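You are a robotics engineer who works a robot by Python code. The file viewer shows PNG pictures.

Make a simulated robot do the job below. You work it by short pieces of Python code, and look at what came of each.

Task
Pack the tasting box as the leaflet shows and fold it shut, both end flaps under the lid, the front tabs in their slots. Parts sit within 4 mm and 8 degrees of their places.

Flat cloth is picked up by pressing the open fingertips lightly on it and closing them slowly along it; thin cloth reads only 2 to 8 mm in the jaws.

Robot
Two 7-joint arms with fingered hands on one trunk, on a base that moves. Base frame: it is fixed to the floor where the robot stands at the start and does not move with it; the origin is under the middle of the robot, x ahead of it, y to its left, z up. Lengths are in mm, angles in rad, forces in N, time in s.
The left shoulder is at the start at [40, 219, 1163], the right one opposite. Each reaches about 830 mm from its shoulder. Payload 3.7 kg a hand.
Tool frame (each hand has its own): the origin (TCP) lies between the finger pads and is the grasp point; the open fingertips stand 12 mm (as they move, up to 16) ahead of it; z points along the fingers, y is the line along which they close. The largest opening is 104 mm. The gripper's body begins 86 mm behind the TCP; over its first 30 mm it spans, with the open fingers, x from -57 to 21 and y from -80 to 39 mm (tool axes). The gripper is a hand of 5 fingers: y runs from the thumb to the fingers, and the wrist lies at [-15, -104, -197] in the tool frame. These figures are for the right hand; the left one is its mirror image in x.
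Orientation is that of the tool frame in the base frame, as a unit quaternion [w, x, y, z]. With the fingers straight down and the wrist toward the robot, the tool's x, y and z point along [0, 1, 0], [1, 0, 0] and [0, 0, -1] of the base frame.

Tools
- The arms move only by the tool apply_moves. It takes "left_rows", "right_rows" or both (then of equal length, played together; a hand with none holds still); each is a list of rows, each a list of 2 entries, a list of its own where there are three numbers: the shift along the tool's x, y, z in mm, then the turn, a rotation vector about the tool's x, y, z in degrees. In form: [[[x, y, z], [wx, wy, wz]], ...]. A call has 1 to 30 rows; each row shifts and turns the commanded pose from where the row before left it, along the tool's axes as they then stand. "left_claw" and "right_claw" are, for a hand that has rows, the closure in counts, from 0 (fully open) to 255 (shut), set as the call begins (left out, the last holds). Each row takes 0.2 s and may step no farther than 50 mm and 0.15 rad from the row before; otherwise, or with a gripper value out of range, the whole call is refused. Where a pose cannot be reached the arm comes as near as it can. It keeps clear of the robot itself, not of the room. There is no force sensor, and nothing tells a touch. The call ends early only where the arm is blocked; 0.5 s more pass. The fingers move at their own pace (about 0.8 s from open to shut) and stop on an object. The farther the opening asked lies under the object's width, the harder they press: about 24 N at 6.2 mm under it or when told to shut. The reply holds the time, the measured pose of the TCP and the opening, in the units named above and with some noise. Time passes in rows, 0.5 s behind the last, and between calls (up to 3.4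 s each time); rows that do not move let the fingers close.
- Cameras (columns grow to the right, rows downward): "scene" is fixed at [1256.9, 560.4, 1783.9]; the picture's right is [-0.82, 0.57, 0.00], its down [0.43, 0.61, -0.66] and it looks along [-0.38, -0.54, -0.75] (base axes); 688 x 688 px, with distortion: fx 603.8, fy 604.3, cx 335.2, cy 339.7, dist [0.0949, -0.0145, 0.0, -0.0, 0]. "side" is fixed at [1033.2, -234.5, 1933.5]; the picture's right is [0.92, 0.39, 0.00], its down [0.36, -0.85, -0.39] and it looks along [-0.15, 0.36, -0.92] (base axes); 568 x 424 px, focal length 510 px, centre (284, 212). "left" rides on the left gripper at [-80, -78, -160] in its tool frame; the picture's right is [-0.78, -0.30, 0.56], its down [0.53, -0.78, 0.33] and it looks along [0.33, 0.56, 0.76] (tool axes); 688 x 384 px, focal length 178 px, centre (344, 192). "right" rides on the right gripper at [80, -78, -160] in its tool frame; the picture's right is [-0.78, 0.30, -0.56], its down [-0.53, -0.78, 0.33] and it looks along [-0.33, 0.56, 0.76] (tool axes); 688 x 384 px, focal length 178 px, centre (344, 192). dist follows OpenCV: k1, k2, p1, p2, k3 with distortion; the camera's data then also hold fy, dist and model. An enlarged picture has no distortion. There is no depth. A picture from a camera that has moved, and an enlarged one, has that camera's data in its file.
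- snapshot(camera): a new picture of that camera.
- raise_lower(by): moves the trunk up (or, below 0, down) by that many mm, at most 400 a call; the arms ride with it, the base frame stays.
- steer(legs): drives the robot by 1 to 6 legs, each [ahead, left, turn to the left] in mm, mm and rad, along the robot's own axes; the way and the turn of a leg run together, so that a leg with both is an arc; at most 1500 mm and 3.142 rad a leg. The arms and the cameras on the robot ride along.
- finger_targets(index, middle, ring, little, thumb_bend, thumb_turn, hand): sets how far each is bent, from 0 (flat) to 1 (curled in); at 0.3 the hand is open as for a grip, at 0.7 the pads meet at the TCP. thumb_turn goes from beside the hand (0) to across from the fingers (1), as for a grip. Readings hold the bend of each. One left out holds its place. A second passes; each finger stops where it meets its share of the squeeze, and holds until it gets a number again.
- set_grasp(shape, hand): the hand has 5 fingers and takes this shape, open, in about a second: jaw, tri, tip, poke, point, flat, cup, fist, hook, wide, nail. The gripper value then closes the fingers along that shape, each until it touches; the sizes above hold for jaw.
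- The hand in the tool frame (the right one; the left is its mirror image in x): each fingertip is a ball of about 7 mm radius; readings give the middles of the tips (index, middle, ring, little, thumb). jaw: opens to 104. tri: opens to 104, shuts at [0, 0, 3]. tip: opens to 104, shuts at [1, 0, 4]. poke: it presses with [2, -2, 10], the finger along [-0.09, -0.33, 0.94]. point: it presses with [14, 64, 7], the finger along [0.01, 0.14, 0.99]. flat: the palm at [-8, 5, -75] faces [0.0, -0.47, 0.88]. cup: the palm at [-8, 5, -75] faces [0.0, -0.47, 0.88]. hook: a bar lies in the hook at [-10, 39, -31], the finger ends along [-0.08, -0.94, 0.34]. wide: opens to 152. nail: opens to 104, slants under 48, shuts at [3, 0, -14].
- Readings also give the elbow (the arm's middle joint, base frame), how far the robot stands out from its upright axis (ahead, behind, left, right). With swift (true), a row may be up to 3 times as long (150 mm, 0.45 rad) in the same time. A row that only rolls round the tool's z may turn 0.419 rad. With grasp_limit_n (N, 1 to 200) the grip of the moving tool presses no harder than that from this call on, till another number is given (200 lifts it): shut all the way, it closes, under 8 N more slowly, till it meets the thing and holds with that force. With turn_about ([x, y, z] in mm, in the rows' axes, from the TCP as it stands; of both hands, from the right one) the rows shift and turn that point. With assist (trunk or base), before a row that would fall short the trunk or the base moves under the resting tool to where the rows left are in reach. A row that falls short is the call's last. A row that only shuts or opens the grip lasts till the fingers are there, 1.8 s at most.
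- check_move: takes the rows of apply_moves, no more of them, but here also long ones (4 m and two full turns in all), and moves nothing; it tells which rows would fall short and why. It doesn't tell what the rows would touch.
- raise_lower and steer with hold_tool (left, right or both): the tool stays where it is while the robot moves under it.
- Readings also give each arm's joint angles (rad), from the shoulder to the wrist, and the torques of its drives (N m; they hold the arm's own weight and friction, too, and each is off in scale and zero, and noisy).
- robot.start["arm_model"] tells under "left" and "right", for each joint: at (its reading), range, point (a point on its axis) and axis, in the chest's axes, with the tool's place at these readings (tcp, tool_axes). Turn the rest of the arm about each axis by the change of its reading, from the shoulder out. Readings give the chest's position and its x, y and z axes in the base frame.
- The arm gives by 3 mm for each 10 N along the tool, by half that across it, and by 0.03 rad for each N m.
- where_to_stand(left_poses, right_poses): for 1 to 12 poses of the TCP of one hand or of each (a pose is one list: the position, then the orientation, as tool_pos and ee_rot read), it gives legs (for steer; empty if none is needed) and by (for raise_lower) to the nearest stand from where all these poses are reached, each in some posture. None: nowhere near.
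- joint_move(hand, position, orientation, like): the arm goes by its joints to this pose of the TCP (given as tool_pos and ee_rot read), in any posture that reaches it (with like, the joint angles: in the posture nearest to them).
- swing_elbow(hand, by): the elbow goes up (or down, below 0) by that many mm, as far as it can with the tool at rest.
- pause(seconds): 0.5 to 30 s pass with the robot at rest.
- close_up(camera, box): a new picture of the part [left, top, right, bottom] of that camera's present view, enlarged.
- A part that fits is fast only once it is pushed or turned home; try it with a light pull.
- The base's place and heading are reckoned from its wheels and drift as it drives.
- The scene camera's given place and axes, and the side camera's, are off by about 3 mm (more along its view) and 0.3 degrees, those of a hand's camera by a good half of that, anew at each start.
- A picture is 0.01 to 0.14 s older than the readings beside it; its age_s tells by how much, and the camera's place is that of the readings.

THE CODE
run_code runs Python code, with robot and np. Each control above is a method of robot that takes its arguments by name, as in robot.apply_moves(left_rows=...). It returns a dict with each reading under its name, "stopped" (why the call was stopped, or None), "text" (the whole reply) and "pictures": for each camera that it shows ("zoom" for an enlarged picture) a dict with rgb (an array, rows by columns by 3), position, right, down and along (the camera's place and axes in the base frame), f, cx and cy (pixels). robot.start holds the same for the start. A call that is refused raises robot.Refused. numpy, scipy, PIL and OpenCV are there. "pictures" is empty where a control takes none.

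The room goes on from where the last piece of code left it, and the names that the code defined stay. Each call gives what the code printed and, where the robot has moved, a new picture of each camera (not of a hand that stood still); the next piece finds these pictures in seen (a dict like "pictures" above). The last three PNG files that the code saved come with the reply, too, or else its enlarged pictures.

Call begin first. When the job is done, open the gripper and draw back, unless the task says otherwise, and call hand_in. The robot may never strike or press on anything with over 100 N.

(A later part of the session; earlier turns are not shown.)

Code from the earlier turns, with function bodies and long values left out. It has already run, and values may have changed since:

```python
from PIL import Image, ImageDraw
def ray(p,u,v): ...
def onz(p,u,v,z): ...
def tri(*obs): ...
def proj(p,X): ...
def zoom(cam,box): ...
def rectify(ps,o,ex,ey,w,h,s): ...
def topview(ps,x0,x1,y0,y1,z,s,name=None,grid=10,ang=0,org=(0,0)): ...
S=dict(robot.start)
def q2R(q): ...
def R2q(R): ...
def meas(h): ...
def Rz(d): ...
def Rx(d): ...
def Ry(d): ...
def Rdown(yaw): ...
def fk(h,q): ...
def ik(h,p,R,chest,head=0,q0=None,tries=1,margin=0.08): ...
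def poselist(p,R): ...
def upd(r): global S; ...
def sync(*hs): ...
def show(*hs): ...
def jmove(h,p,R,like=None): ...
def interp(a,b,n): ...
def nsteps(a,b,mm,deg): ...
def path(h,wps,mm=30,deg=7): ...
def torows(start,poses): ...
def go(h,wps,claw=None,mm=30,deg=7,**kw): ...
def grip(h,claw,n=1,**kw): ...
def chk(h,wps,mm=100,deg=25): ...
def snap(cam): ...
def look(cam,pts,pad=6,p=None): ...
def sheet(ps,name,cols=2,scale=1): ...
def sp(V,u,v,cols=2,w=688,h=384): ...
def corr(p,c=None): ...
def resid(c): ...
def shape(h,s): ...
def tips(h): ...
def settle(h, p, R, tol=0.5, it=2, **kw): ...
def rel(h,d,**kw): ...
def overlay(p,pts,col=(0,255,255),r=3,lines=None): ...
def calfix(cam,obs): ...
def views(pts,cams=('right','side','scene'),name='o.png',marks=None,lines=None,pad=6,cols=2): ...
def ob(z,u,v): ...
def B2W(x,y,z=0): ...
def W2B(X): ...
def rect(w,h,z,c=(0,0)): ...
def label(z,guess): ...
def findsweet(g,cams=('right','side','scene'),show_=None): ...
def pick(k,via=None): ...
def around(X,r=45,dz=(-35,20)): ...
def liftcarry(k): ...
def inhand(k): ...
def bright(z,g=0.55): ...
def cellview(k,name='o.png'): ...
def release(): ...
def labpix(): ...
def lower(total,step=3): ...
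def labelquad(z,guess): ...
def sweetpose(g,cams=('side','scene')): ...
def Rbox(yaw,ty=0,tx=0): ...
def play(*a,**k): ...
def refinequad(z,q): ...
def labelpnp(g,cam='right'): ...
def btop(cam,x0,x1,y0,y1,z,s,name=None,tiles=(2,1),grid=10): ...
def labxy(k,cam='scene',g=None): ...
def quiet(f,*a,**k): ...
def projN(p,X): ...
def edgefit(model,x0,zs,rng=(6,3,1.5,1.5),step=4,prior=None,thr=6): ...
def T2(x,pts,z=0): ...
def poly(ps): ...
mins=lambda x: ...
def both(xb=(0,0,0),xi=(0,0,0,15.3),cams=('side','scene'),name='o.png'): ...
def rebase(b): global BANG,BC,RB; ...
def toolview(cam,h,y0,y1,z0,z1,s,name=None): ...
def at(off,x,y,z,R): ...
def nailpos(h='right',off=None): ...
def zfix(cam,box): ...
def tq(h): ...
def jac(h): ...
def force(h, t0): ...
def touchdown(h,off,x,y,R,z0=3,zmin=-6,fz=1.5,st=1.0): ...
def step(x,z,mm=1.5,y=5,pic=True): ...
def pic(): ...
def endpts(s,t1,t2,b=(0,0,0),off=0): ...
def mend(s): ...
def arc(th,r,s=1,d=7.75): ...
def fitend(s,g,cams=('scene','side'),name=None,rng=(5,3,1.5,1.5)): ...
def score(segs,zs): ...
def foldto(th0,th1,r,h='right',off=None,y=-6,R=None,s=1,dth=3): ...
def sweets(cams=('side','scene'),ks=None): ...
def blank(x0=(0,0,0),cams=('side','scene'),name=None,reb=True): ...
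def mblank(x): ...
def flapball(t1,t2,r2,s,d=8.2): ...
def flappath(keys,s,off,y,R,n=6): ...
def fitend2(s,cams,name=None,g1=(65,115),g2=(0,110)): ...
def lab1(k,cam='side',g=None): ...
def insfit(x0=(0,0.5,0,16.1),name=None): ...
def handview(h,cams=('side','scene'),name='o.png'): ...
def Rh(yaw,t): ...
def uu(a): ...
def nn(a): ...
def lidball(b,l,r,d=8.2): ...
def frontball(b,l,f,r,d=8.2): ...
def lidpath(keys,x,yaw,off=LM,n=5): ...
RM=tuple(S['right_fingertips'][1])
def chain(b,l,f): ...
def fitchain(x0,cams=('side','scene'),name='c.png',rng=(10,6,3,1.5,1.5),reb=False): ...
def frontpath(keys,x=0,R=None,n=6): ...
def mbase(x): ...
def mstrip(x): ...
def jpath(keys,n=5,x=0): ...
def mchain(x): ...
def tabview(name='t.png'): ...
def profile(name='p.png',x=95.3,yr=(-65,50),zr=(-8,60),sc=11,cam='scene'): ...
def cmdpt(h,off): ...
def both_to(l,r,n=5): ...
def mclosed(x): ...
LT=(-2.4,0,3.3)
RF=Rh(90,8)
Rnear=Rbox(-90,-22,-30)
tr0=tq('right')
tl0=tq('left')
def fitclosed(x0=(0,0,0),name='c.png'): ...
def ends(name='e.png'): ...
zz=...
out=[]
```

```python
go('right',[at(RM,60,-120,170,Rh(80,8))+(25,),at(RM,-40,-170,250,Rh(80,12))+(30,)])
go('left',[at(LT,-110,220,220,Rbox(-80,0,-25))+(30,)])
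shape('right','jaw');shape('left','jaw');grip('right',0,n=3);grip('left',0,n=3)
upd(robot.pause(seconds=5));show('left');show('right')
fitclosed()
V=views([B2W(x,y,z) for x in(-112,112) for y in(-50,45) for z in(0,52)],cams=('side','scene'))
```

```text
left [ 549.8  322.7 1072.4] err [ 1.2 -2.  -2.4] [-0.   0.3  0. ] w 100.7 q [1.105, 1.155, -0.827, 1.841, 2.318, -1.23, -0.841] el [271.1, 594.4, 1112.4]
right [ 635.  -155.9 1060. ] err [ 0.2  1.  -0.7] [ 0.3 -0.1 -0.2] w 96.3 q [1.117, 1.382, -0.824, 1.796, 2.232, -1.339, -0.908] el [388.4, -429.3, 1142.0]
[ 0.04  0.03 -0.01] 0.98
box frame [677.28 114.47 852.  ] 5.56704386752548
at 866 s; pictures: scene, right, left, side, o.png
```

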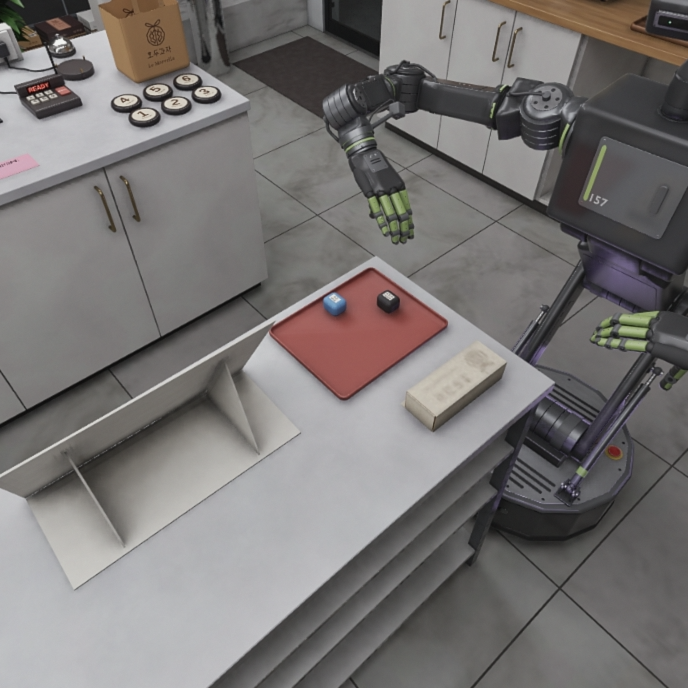

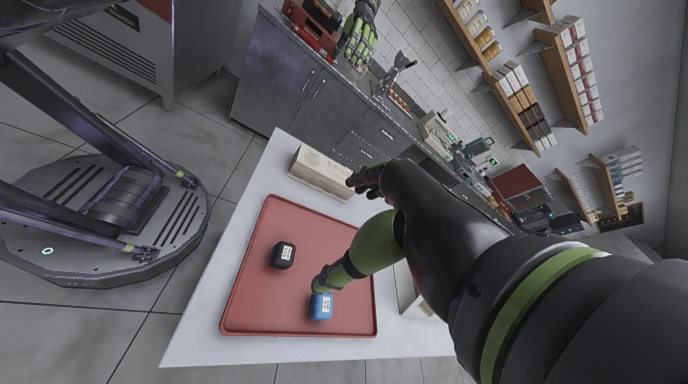

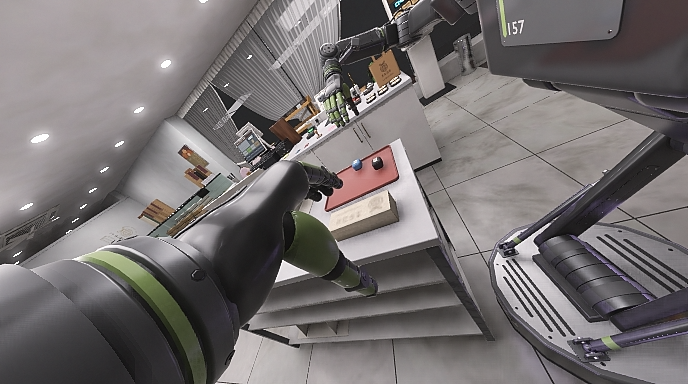

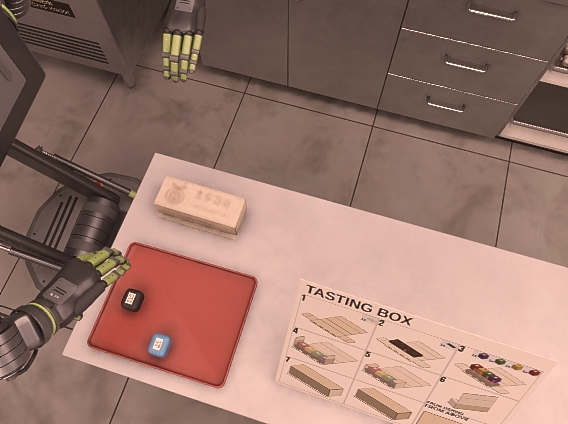

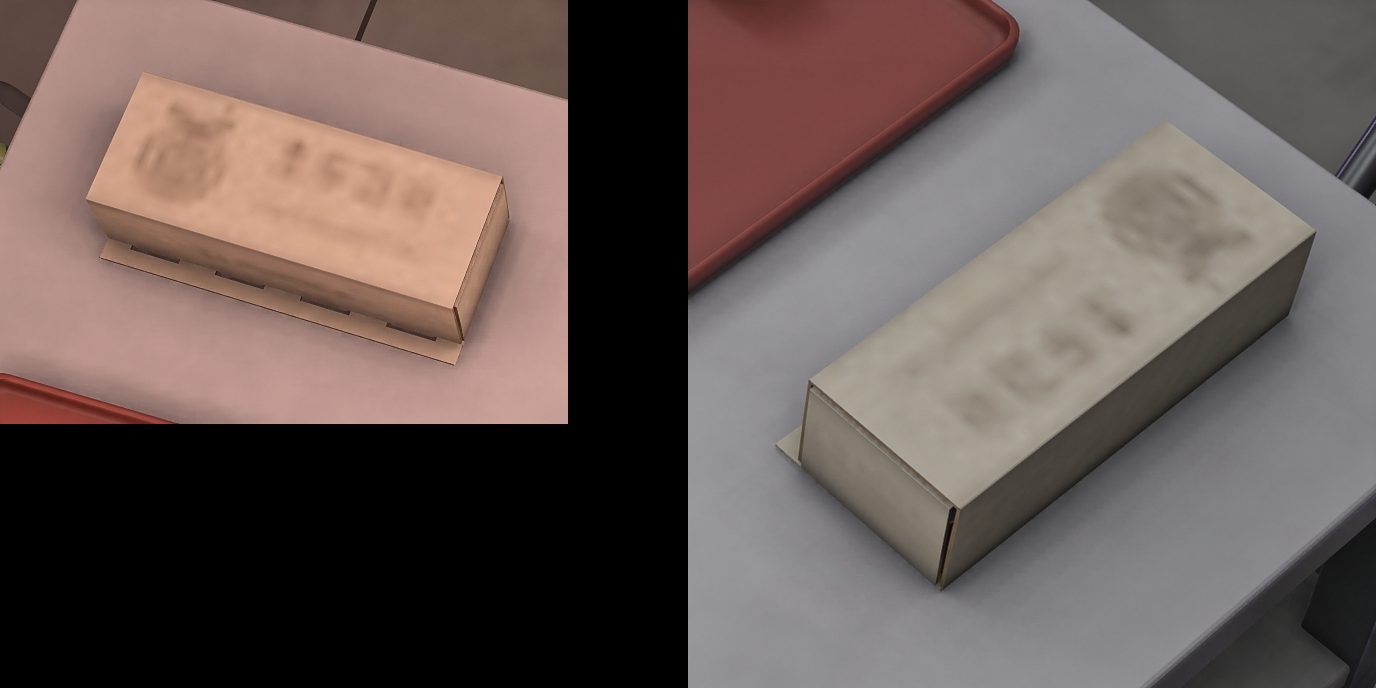

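Request:
hand_in()

```text
Handed in.
```

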